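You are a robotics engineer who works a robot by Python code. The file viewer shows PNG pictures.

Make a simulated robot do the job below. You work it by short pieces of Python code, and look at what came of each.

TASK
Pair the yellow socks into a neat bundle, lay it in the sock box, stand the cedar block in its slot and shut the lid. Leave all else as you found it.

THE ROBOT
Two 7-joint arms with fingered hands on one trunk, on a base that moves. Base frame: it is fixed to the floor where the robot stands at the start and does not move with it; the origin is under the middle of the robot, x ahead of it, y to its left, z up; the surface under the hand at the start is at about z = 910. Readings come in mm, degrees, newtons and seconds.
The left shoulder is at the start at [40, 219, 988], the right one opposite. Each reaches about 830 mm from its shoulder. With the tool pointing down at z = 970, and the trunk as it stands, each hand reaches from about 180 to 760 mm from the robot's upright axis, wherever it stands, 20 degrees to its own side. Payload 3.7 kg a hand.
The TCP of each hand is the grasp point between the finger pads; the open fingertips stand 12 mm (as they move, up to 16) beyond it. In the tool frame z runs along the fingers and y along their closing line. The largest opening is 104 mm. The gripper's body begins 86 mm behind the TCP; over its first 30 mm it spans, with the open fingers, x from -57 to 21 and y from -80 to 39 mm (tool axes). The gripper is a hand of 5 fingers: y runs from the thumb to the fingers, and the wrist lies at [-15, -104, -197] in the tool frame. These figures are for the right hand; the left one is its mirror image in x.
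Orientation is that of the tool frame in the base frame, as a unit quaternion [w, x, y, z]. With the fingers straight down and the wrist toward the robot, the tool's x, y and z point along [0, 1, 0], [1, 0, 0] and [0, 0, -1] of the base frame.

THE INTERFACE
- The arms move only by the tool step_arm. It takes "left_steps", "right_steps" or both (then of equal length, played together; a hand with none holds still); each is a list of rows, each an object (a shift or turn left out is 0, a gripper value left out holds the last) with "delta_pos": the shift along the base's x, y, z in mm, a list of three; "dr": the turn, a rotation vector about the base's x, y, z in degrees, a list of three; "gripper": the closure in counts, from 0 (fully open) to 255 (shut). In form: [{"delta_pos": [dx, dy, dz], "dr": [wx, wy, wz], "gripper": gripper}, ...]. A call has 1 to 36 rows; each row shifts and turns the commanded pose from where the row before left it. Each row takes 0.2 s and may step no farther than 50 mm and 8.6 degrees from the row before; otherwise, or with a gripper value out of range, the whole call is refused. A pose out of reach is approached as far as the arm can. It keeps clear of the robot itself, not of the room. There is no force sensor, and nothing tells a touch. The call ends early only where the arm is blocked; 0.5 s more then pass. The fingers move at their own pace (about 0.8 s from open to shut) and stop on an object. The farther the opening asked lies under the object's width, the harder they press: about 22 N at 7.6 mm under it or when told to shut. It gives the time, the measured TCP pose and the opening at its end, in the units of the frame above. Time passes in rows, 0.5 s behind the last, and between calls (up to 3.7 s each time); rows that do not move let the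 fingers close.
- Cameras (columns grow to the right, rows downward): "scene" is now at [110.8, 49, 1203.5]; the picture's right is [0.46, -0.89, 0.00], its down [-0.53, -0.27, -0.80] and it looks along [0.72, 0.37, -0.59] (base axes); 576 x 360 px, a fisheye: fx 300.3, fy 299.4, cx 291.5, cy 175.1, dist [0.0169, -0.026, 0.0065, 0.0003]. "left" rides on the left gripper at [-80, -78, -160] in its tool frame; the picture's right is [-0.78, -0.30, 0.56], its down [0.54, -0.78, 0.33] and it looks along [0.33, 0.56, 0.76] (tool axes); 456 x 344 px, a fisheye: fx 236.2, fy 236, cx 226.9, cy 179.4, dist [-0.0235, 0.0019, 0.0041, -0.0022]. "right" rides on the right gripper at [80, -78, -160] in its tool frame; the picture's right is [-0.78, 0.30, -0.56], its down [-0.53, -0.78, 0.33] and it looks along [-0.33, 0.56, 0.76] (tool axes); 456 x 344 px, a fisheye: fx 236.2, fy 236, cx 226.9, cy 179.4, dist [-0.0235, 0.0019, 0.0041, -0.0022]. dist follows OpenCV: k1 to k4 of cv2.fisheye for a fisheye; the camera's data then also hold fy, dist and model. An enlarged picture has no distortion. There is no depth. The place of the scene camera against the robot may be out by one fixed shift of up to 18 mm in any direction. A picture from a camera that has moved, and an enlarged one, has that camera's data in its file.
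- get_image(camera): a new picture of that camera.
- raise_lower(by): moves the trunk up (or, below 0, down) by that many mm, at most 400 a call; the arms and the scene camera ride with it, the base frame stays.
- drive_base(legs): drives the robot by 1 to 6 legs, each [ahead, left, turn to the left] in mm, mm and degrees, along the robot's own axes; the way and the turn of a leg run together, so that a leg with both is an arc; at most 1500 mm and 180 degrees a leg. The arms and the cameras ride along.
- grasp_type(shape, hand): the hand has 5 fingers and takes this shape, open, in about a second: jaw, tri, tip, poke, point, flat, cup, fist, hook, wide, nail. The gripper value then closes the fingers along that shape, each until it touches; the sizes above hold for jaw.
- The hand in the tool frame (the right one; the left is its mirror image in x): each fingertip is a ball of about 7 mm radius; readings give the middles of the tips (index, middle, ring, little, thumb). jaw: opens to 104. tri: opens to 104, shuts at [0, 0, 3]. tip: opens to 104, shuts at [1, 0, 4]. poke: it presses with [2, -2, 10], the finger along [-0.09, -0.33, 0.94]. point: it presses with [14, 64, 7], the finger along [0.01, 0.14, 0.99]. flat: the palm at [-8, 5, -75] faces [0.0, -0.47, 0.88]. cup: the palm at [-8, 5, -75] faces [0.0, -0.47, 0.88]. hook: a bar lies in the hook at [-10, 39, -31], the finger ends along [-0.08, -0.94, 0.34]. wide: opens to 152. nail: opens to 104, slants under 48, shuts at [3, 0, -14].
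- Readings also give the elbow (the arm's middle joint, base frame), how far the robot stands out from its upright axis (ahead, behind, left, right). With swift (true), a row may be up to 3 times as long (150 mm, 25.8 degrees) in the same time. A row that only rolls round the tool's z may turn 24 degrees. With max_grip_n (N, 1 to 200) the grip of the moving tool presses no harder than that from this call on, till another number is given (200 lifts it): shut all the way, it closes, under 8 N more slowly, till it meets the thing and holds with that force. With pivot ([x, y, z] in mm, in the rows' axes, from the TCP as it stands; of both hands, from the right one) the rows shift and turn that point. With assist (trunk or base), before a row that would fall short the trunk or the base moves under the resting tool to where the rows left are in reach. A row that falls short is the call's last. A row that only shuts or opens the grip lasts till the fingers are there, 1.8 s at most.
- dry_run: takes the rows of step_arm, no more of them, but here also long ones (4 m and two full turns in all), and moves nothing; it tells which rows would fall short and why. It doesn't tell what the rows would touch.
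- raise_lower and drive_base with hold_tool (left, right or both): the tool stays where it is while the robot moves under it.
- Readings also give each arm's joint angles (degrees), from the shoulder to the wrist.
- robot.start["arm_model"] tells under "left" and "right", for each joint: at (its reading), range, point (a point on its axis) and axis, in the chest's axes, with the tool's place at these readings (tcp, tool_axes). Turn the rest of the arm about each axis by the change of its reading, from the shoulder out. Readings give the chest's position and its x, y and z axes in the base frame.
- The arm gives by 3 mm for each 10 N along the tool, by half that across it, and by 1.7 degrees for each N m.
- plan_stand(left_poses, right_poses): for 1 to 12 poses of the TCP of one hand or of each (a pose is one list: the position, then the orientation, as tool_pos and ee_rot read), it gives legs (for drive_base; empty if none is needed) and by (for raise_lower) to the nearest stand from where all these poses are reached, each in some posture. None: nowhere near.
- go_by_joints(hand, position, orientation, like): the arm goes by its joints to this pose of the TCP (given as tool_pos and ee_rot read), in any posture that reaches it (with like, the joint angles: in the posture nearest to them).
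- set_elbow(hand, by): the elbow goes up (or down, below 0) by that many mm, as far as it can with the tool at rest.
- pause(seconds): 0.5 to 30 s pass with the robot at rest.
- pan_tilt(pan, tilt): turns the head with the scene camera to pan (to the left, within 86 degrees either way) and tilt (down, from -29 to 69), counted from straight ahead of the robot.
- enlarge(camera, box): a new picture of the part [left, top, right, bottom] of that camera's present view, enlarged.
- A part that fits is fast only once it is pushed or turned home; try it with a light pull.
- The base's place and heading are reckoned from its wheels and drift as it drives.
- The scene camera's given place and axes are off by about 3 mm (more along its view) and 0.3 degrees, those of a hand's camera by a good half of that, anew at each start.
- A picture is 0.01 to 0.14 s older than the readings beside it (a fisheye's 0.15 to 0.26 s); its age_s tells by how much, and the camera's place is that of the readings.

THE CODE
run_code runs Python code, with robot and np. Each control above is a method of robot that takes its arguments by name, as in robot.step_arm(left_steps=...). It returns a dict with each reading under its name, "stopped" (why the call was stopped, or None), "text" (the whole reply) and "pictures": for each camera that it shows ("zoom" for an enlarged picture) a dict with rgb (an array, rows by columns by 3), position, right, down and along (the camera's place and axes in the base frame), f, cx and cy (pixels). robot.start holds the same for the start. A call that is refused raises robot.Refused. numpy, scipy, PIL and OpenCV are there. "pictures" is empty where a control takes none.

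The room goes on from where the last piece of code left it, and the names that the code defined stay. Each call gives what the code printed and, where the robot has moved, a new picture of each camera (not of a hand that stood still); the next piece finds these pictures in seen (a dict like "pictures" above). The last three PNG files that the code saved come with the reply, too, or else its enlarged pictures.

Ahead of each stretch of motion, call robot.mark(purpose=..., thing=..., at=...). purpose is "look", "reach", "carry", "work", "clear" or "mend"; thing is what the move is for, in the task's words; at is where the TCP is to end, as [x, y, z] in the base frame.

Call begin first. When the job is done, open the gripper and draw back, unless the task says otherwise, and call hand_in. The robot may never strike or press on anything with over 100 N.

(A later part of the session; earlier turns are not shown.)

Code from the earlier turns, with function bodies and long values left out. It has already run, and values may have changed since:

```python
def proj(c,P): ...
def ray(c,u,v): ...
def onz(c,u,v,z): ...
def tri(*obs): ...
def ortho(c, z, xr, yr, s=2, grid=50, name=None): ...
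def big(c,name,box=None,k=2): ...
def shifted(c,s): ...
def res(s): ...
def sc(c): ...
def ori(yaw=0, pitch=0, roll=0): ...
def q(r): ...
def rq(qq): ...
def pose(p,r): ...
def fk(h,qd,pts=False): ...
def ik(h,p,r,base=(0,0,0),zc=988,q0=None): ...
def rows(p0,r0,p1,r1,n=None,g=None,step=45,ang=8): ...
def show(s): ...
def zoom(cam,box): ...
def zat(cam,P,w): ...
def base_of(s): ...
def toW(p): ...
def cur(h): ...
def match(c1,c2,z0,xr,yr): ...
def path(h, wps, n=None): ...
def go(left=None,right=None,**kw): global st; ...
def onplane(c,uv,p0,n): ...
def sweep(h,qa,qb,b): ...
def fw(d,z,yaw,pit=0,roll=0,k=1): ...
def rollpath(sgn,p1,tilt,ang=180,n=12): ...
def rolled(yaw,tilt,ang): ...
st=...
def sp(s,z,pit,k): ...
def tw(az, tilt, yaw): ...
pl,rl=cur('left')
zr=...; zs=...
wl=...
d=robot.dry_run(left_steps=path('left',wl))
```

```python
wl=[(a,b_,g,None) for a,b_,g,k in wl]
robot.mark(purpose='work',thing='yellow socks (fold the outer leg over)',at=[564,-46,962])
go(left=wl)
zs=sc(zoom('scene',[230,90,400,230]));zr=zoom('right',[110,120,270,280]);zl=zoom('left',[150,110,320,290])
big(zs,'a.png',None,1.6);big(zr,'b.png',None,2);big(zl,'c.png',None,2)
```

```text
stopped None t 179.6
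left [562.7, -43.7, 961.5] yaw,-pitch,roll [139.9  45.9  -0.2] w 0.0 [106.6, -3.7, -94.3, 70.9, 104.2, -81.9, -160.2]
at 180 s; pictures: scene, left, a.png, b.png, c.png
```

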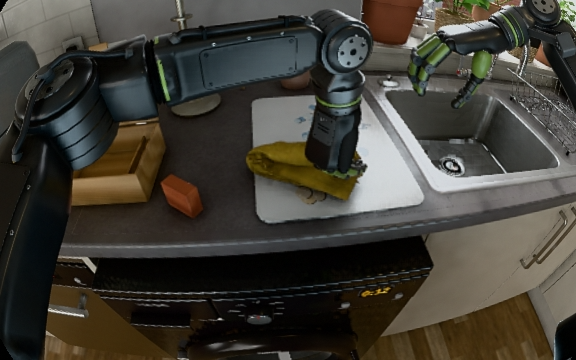

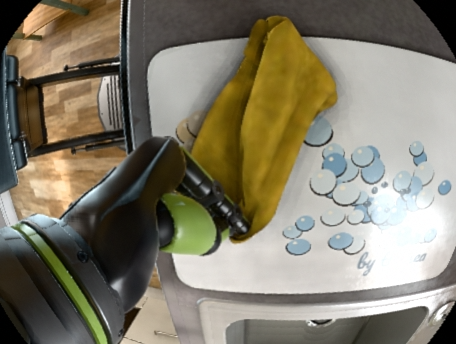

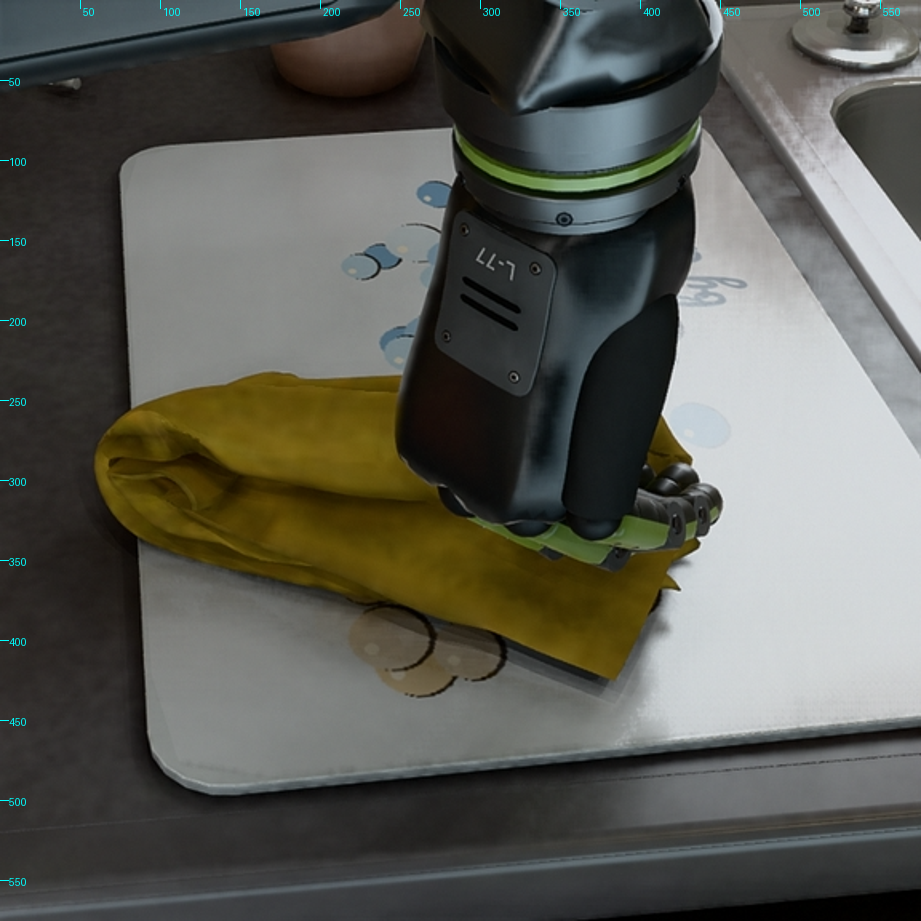

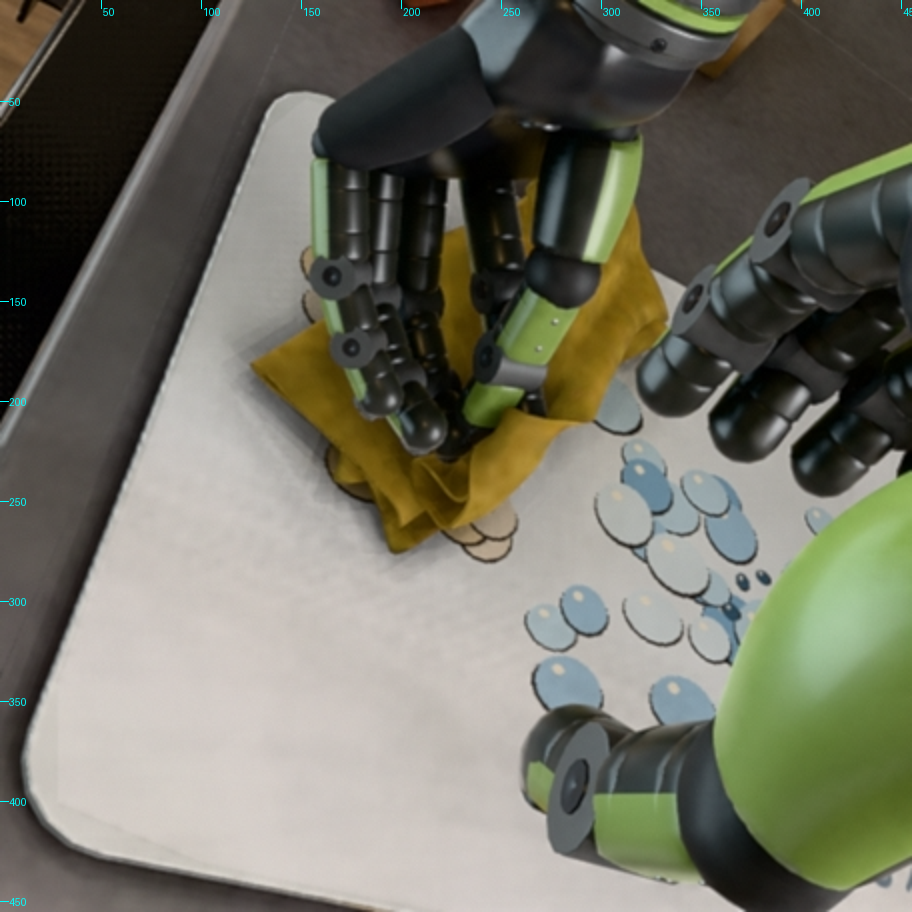

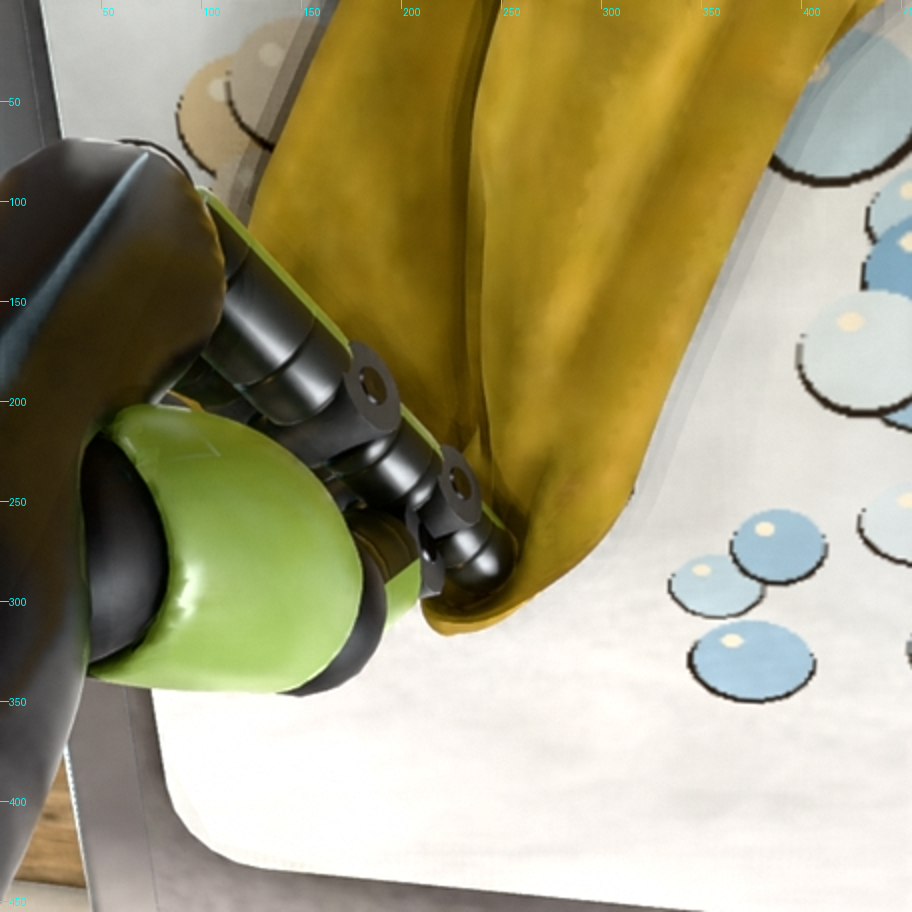

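```python
zl=zoom('left',[170,5,360,255]);zl2=zoom('left',[210,5,345,140])
big(zl2,'a.png',None,2);ortho(zl,940,(460,680),(-110,170),3.4,grid=20,name='b.png')
```

```text
at 180 s; pictures: a.png, b.png
```

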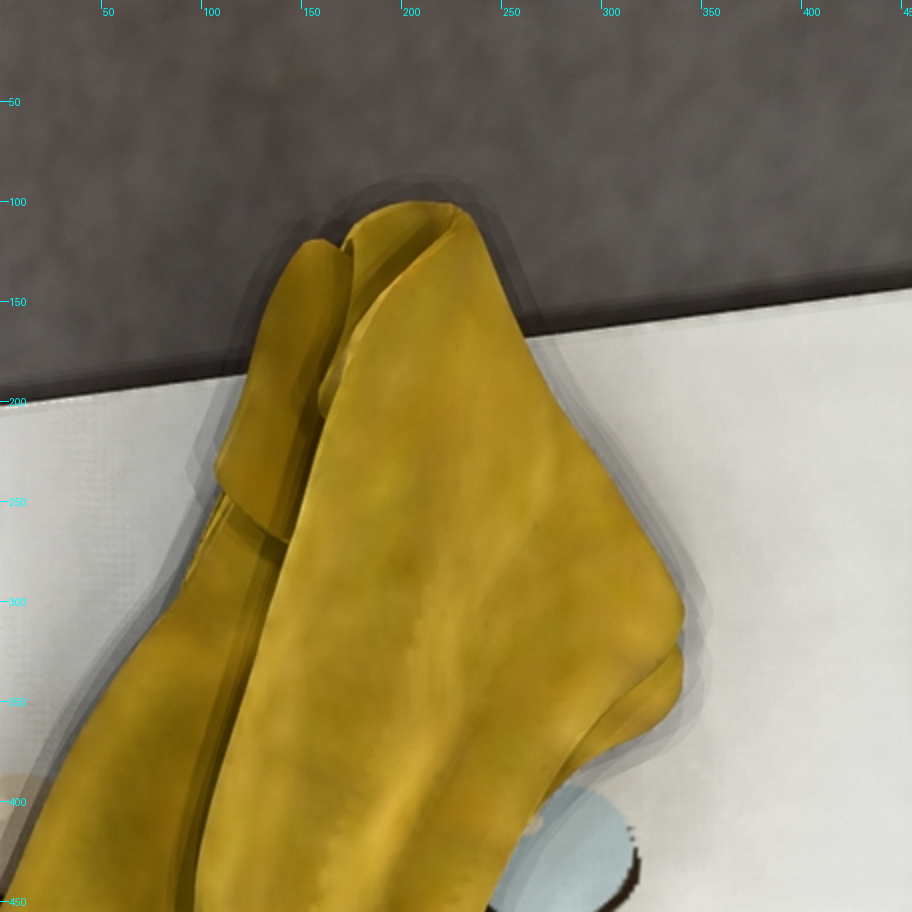

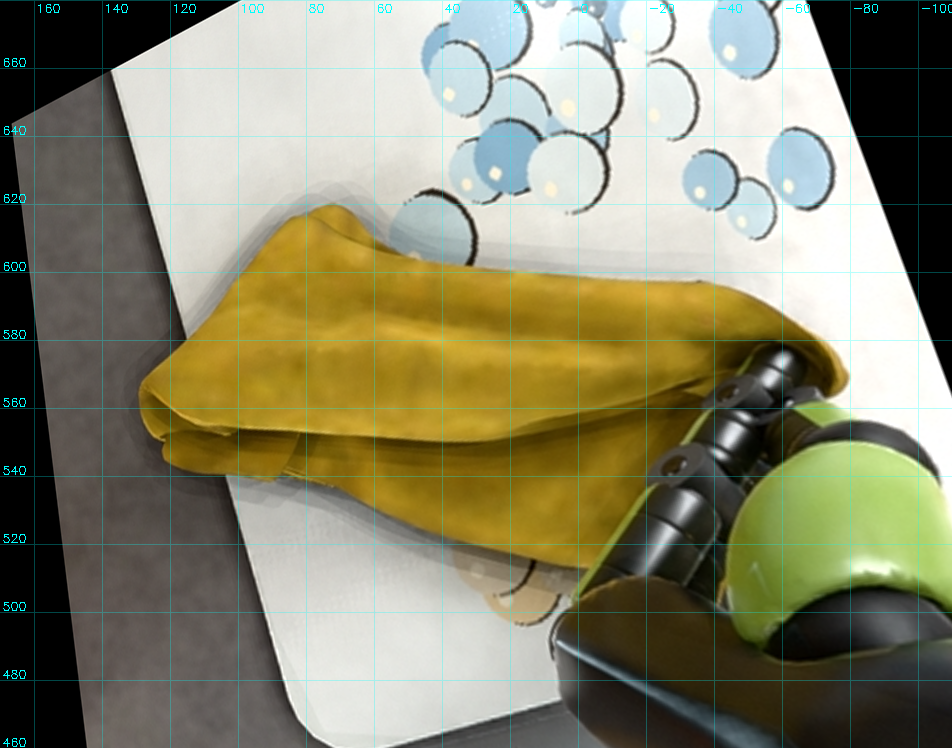

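```python
wl=[([548,-42,975],tw(-40,40,-195),255,None),([528,-42,972],tw(-40,33,-165),255,None),([514,-42,955],tw(-40,27,-140),255,None)]
d=robot.dry_run(left_steps=path('left',wl));print(d['text'])
if 'every row' in d['text']:
    robot.mark(purpose='work',thing='yellow socks (square the outer cuff on the stack)',at=[514,-42,955])
    go(left=wl)
    zs=sc(zoom('scene',[230,90,400,230]));zr=zoom('right',[110,120,270,280]);zl=zoom('left',[130,110,400,340])
    big(zs,'a.png',None,1.6);big(zr,'b.png',None,2);big(zl,'c.png',None,2)
```

```text
every row is in reach
left fingertips at the last pose, as now bent (base frame): [[519.0, -35.0, 954.0], [520.0, -57.0, 954.0], [531.0, -63.0, 968.0], [535.0, -70.0, 985.0], [516.0, -49.0, 957.0]]
stopped None t 182.5
left [516.5, -43.4, 955.2] yaw,-pitch,roll [-139.     4.6   26.6] w 0.0 [96.9, 5.5, -87.2, 70.3, 129.2, -72.6, -102.0]
at 182 s; pictures: scene, left, a.png, b.png, c.png
```

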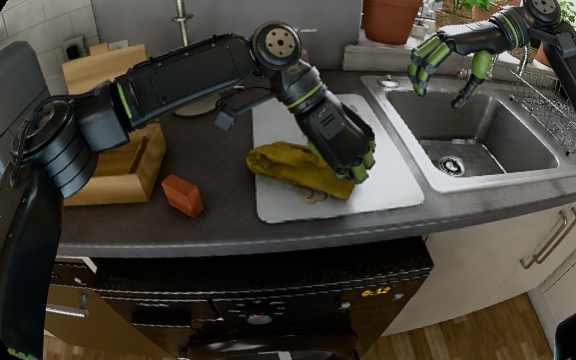

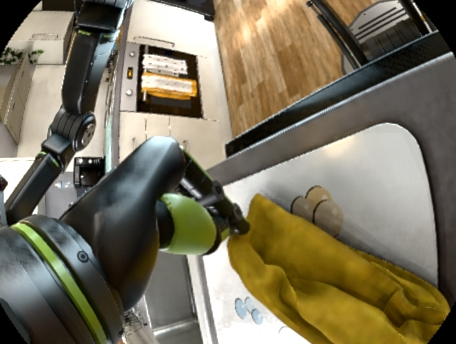

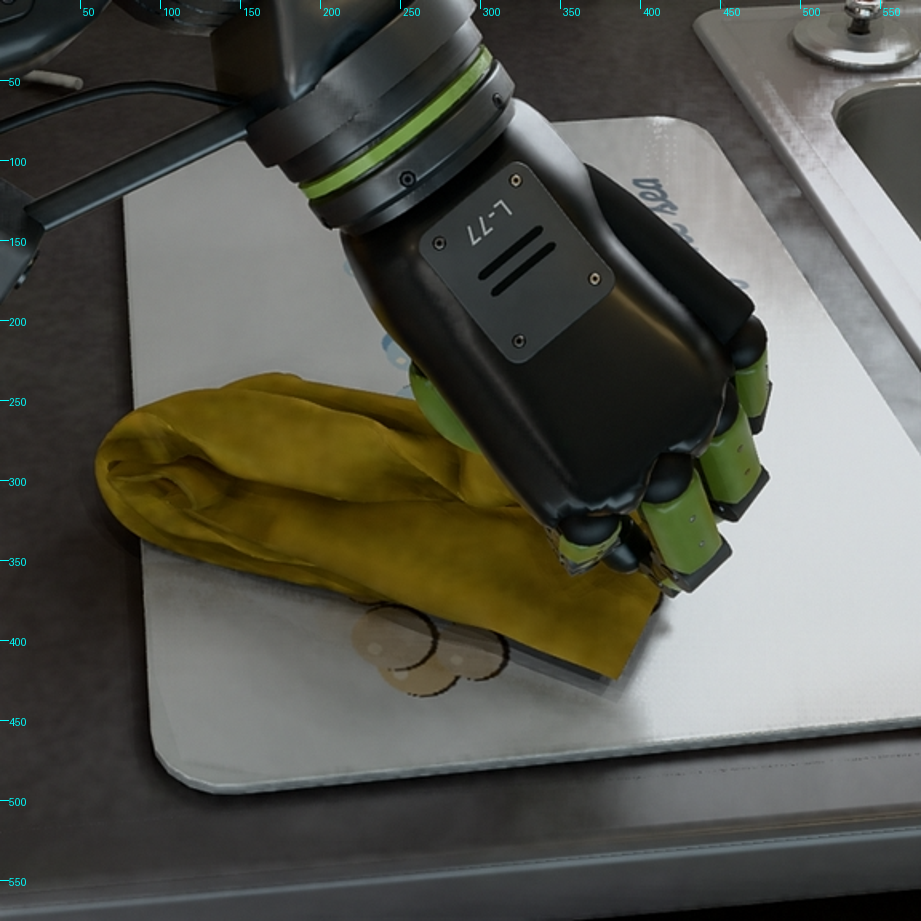

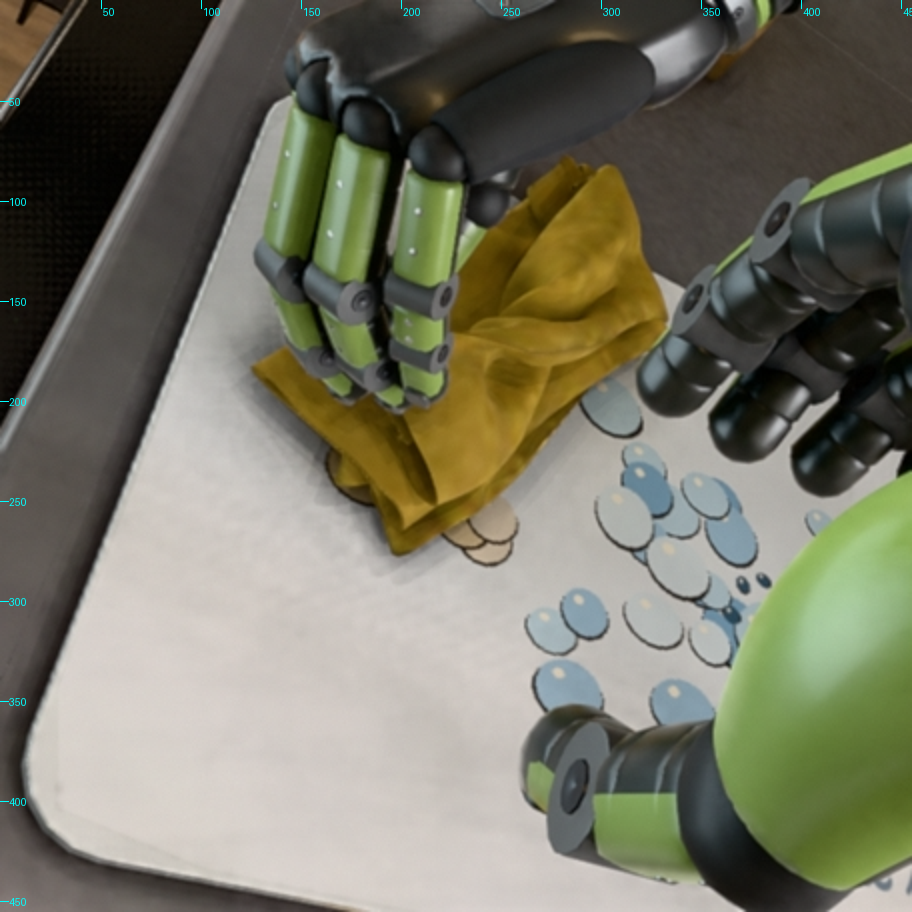

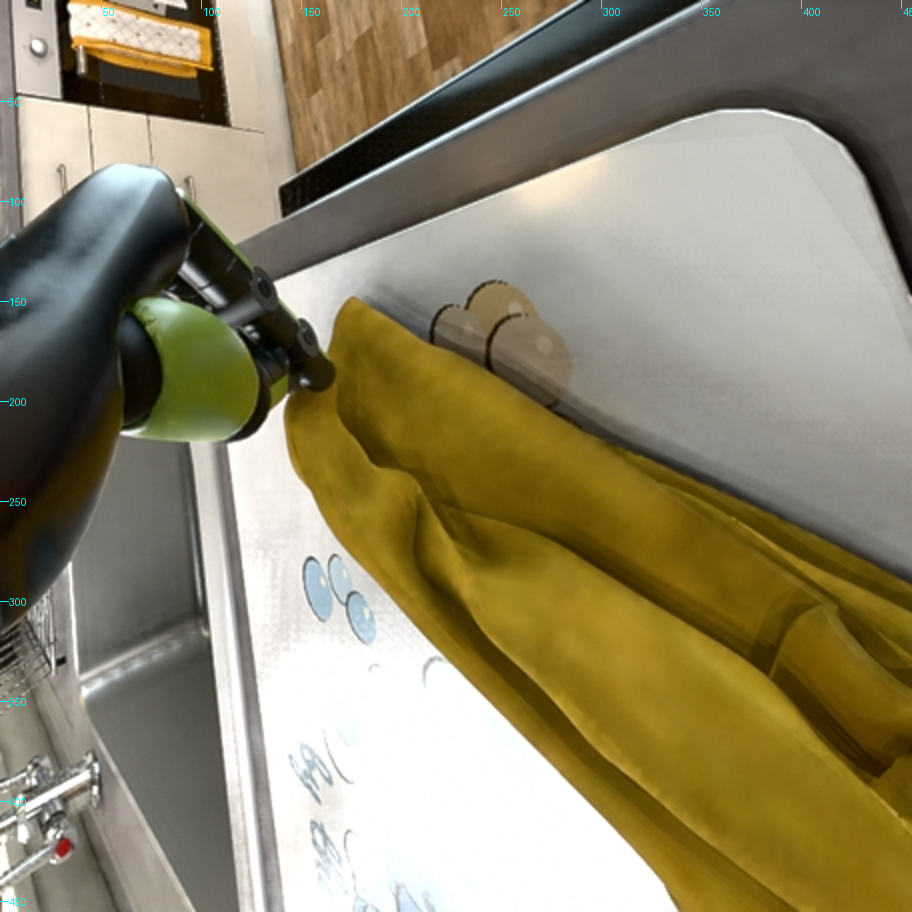

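```python
r_=tw(-40,27,-140)
wl=[([510,-54,948],r_,255,1),([510,-54,949],r_,200,1),([509,-54,956],r_,170,1),([505,-50,990],tw(-40,24,-130),165,None),([490,60,1070],tw(-35,15,-80),120,None),([480,235,1090],ori(-20,5),60,None)]
d=robot.dry_run(left_steps=path('left',wl));print(d['text'])
if 'every row' in d['text']:
    robot.mark(purpose='clear',thing='yellow socks',at=[480,235,1090])
    go(left=wl)
    zs=sc(zoom('scene',[230,100,380,230]));zr=zoom('right',[125,120,255,250]);zl=zoom('left',[300,60,455,220])
    big(zs,'a.png',None,1.6);big(zr,'b.png',None,2);ortho(zl,935,(460,680),(-110,170),3.4,grid=20,name='c.png')
```

```text
every row is in reach
left fingertips at the last pose, as now bent (base frame): [[471.0, 233.0, 1089.0], [491.0, 243.0, 1084.0], [490.0, 261.0, 1090.0], [495.0, 276.0, 1102.0], [485.0, 239.0, 1090.0]]
stopped None t 187.0
left [478.7, 236.1, 1089.9] yaw,-pitch,roll [-19.7  -5.1  -0.1] w 80.0 [143.1, 46.4, -121.3, 104.9, 112.7, -51.4, 19.0]
at 187 s; pictures: scene, left, a.png, b.png, c.png
```

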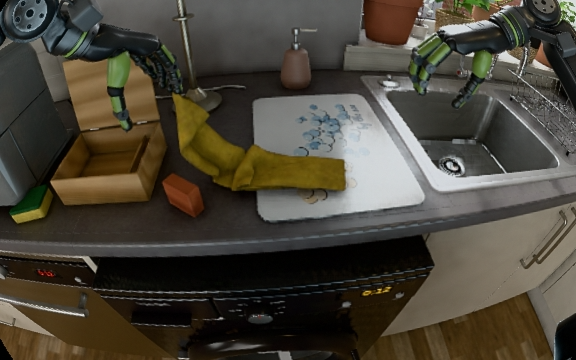

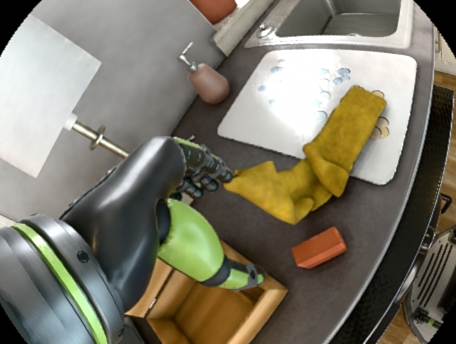

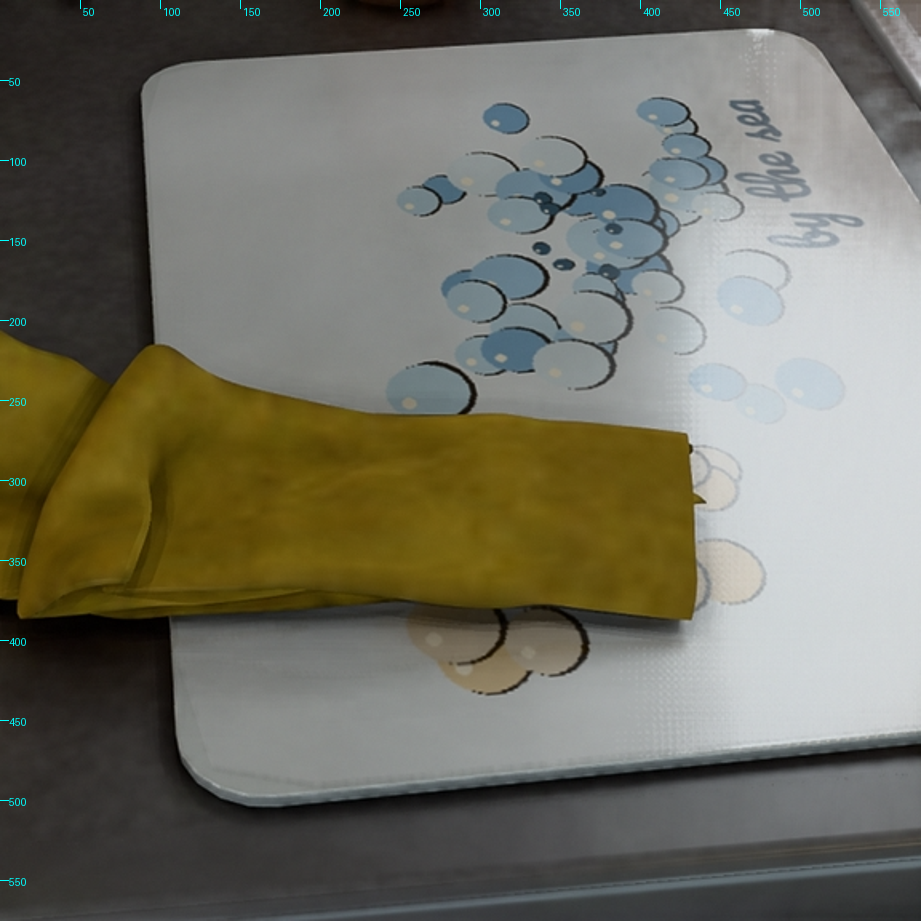

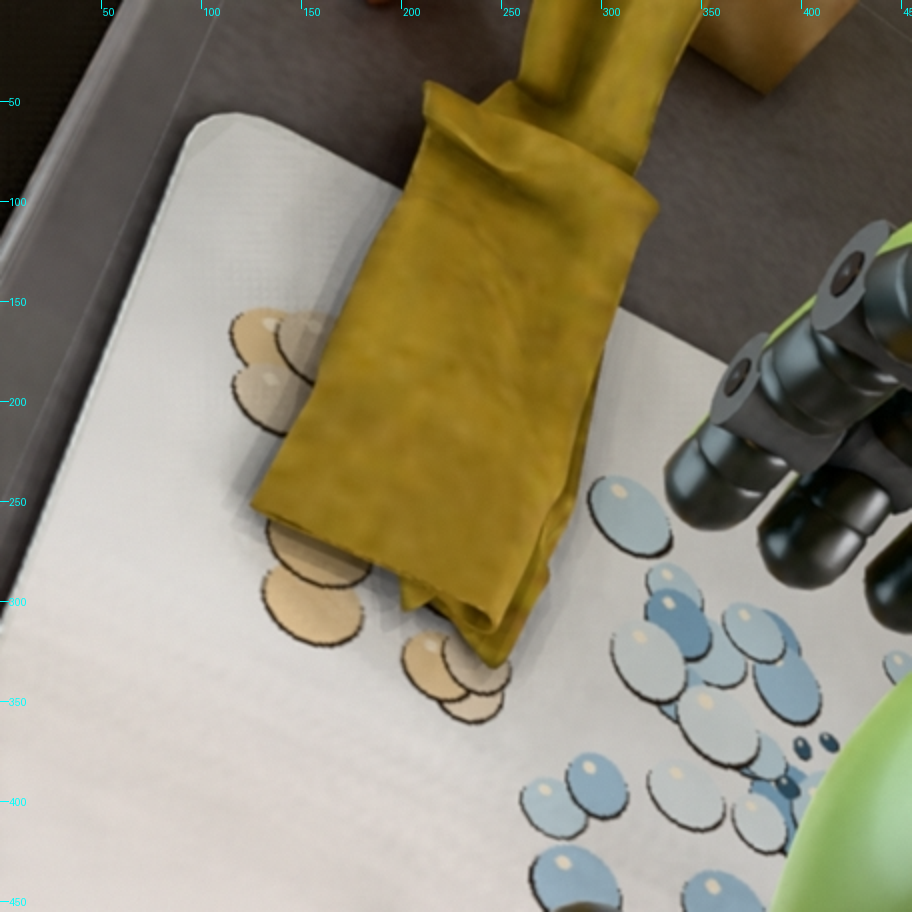

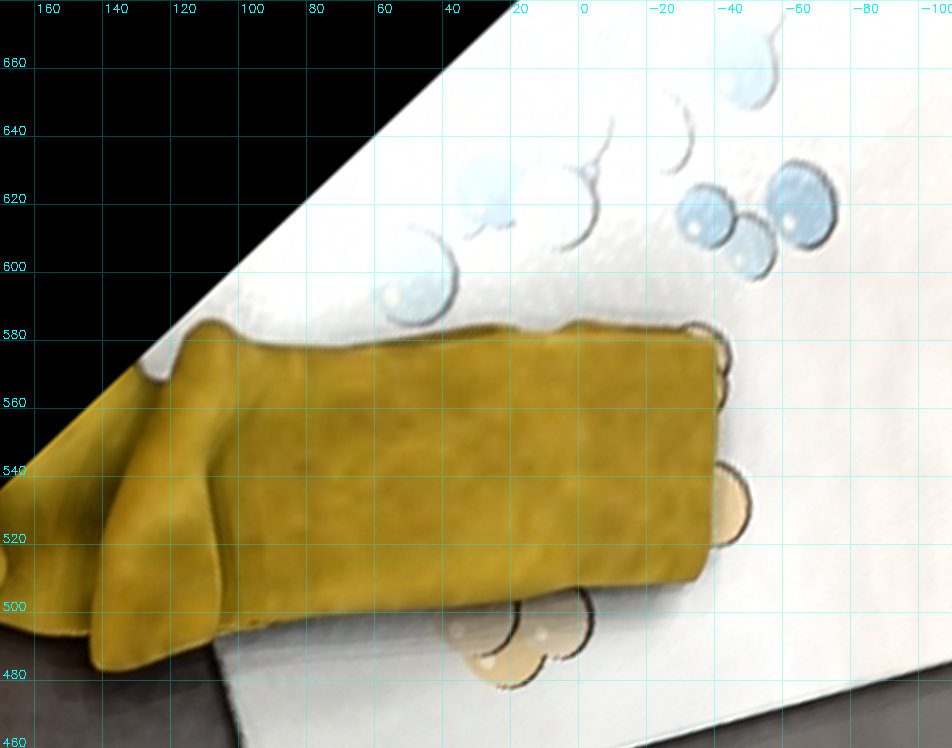

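```python
print(st['left_fingertips'])
zl=zoom('left',[195,150,265,220]);zs=sc(zoom('scene',[145,65,225,145]))
pic=robot.get_image(camera='right')['pictures']['right'];p,r=cur('left');tipw=p+r.apply(st['left_fingertips'][0]);u_,v_=proj(pic,tipw);print(tipw,u_,v_)
zr=zoom('right',[u_-35,v_-25,u_+25,v_+35])
big(zl,'a.png',None,2);big(zs,'b.png',None,1.6);big(zr,'c.png',None,2)
```

```text
[[-6.8, 47.7, 4.4], [11.6, 46.5, 3.2], [28.0, 47.6, 0.0], [43.0, 46.7, -13.7], [0.7, -47.7, 3.7]]
[ 521.49489375  213.52847852 1089.78386614] 246.66369442445333 75.8517349060451
at 188 s; pictures: a.png, b.png, c.png
```

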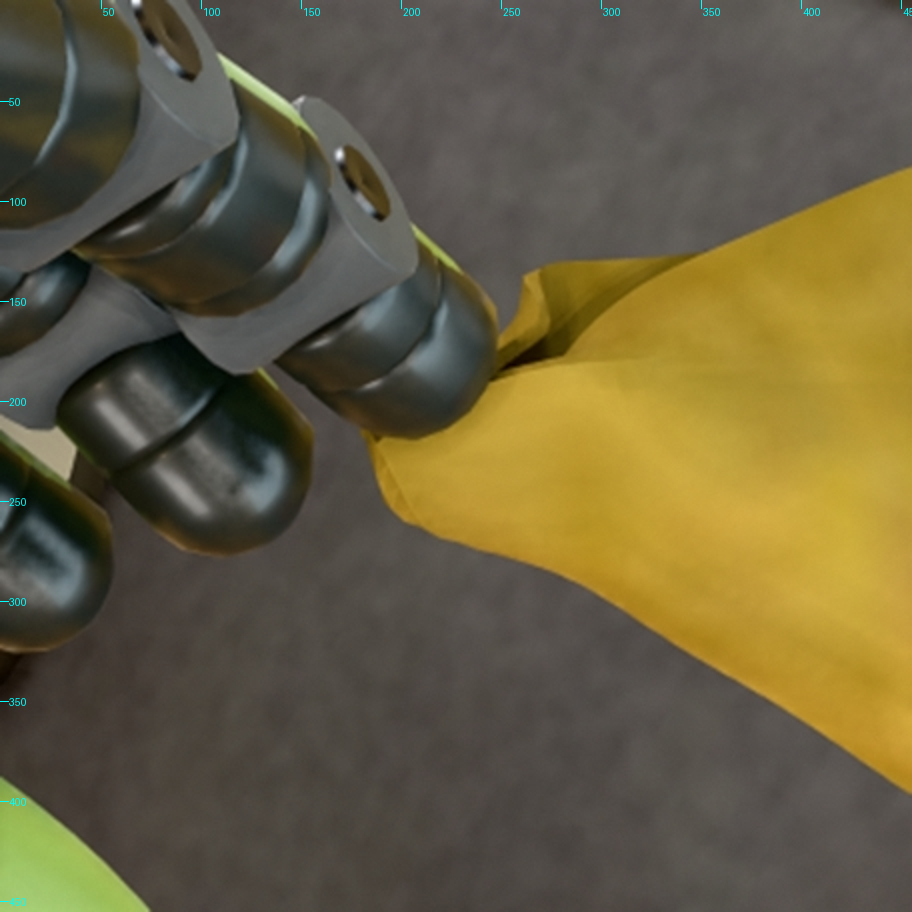

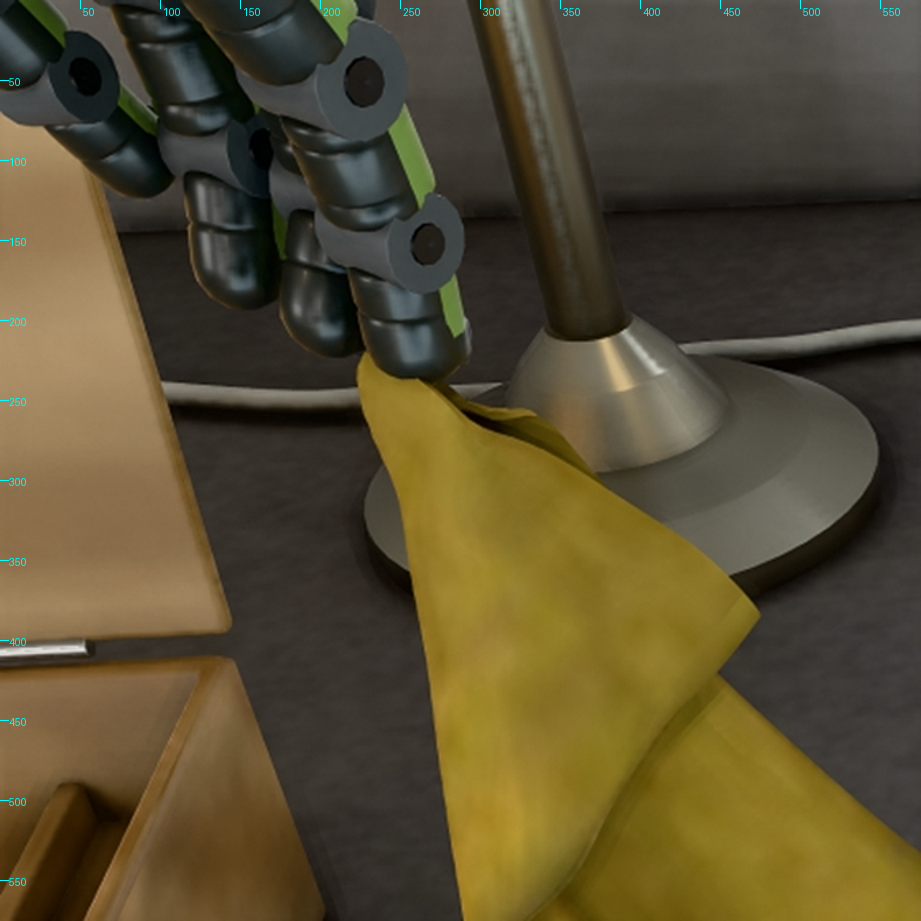

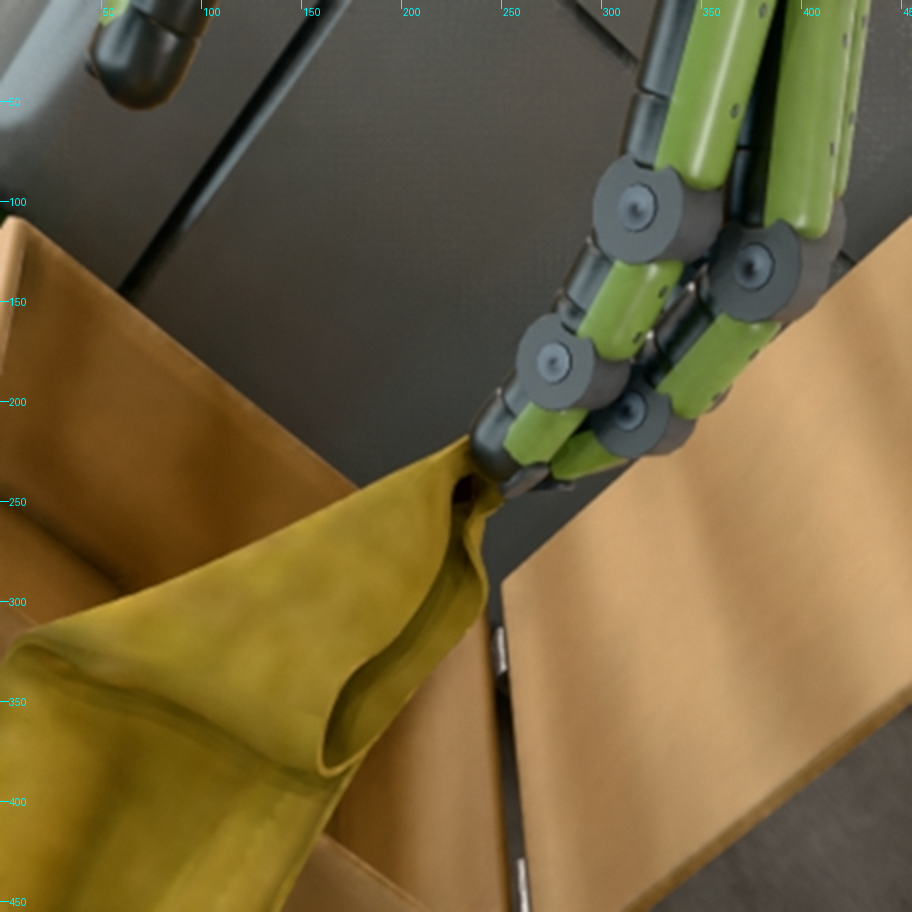

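```python
zl=zoom('left',[210,100,380,270]);zs=sc(zoom('scene',[155,80,290,210]));zr=zoom('right',[150,55,275,190])
big(zl,'a.png',None,2);big(zs,'b.png',None,1.6);big(zr,'c.png',None,2)
```

```text
at 188 s; pictures: a.png, b.png, c.png
```

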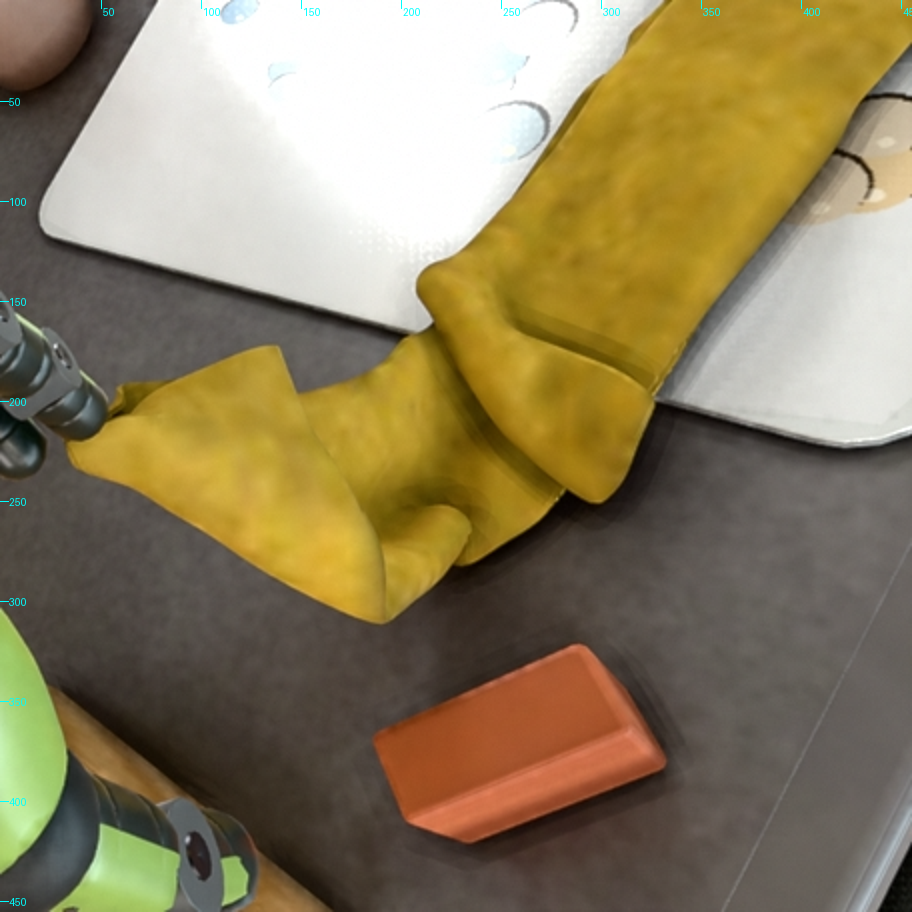

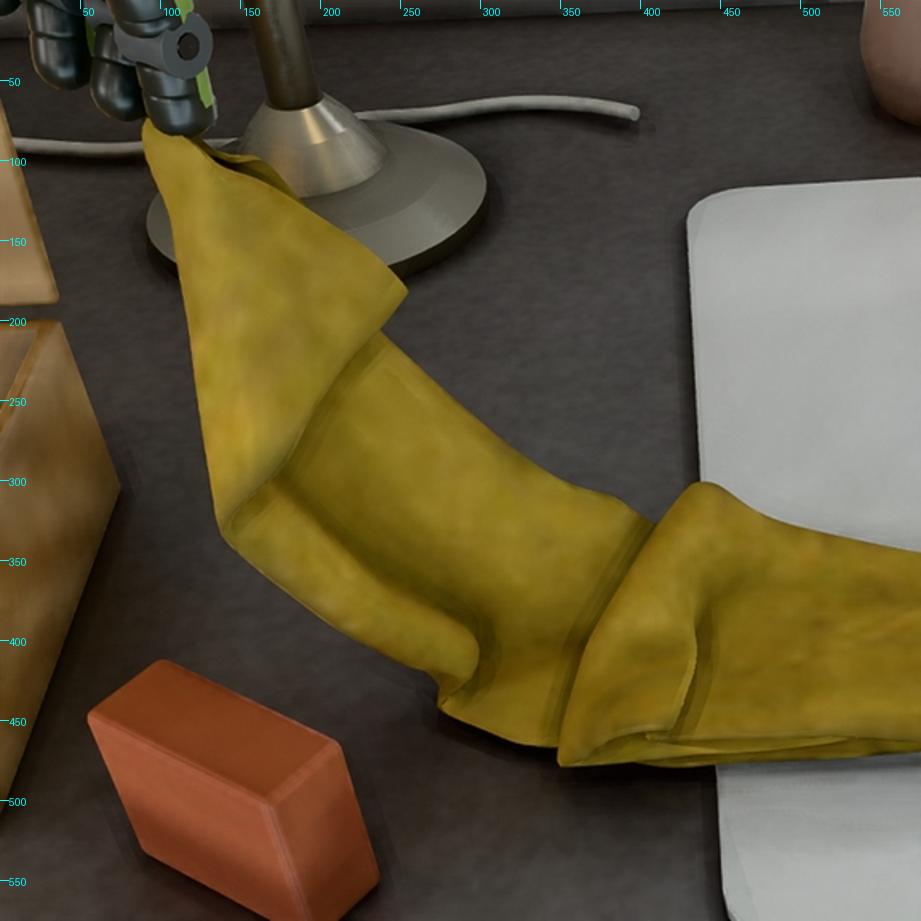

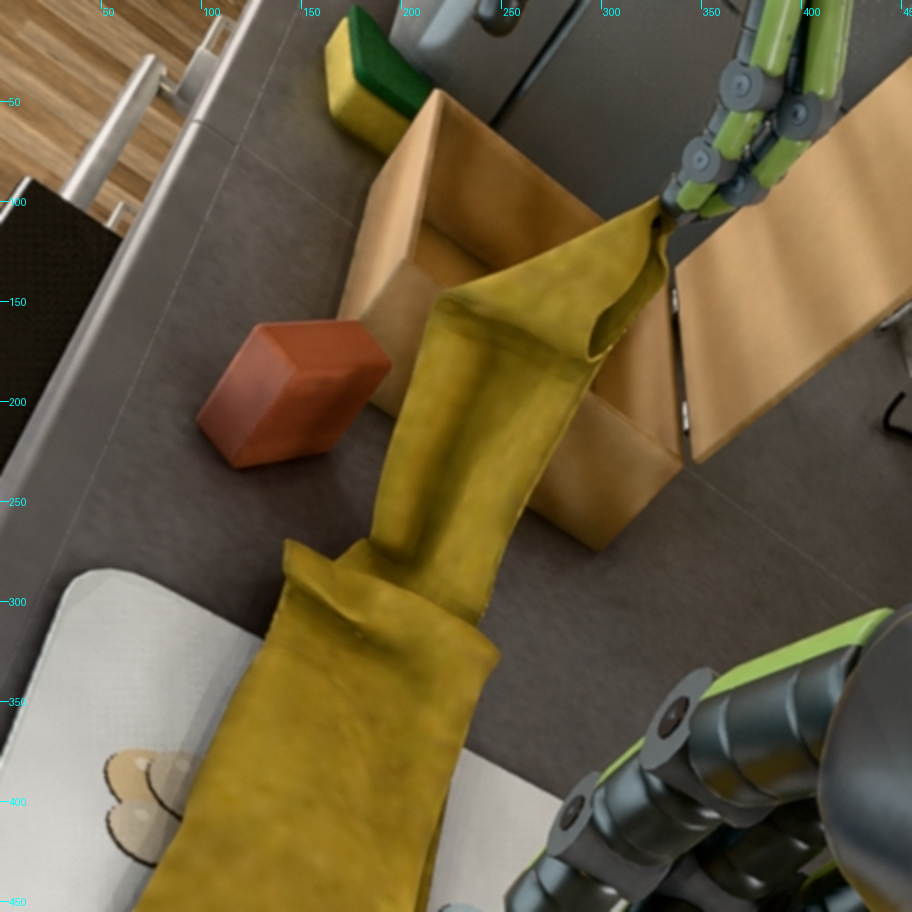

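```python
TIP=np.array([-6,20,8.])
def at_tip(P,r,g=193,k=None): return (np.array(P,float)-r.apply(TIP),r,g,k)
wl=[at_tip([555,170,1082],tw(-30,15,-65)),at_tip([596,112,1068],tw(-35,27,-115))]
d=robot.dry_run(left_steps=path('left',wl));print(d['text'])
if 'every row' in d['text']:
    robot.mark(purpose='mend',thing='yellow socks (fold the outer leg over again)',at=[float(a) for a in wl[-1][0].round()])
    go(left=wl)
    zs=sc(zoom('scene',[190,60,370,220]));zr=zoom('right',[140,80,290,230])
    big(zs,'a.png',None,1.6);big(zr,'b.png',None,2)
```

```text
every row is in reach
left fingertips at the last pose, as now bent (base frame): [[584.0, 88.0, 1074.0], [598.0, 82.0, 1081.0], [610.0, 77.0, 1093.0], [617.0, 75.0, 1112.0], [630.0, 171.0, 1070.0]]
stopped None t 190.8
left [606.4, 129.5, 1076.0] yaw,-pitch,roll [-116.6   -4.2   27. ] w 26.4 [105.4, 11.3, -84.2, 37.7, 138.4, -90.3, -104.3]
at 191 s; pictures: scene, left, a.png, b.png
```

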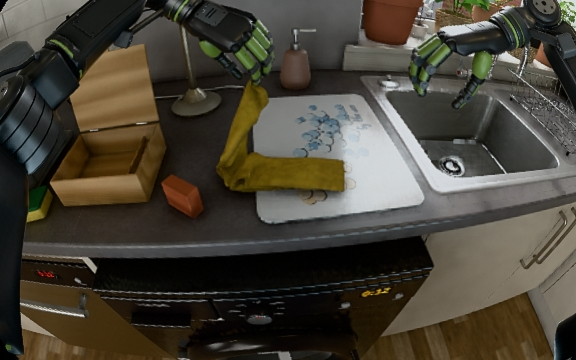

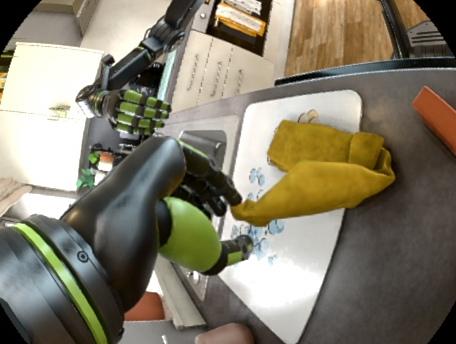

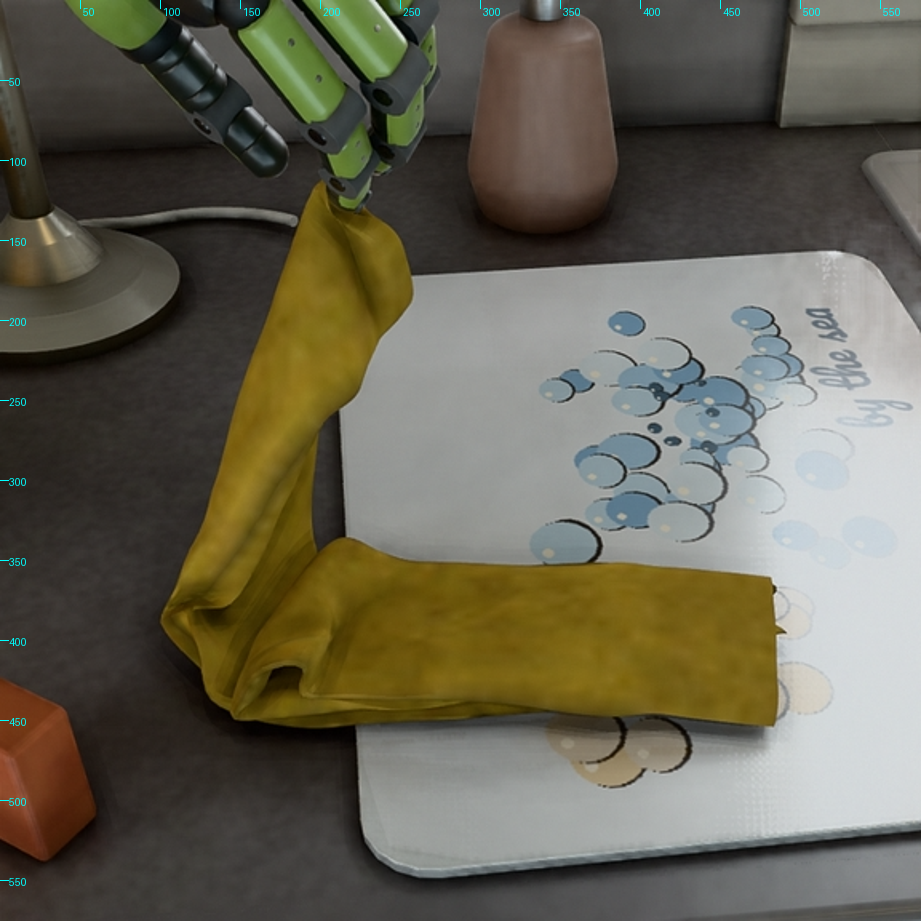

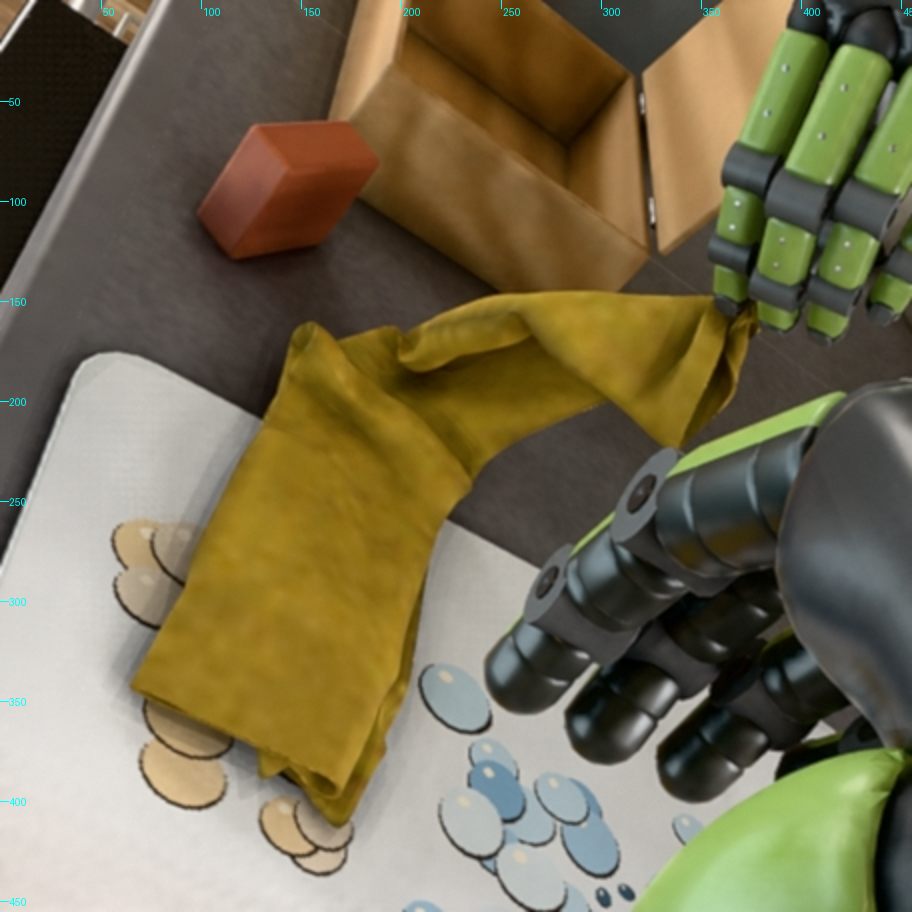

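```python
show(st)
ps=robot.get_image(camera='scene')['pictures']['scene']
pl=robot.get_image(camera='left')['pictures']['left']
pr=robot.get_image(camera='right')['pictures']['right']
big(ps,'s.png',None,2);big(pl,'l.png',None,2);big(pr,'r.png',None,2)
```

```text
stopped None
time_s 190.8
left_tool_pos [606.4, 129.5, 1076.0]
left_ee_rot [0.088, 0.948, -0.215, 0.219]
left_grip_width 26.4
left_joint angles [105.4, 11.3, -84.2, 37.7, 138.4, -90.3, -104.3]
right_tool_pos [565.3, -173.4, 1092.3]
right_ee_rot [-0.006, -0.044, 0.99, 0.132]
right_grip_width 52.2
right_joint angles [95.0, 60.3, -62.3, 80.0, 130.4, -90.2, -48.2]
robot x, y, heading [44.7, -21.7, 14.9]
chest position [48.6, -25.8, 1079.3]
at 192 s; pictures: s.png, l.png, r.png
```

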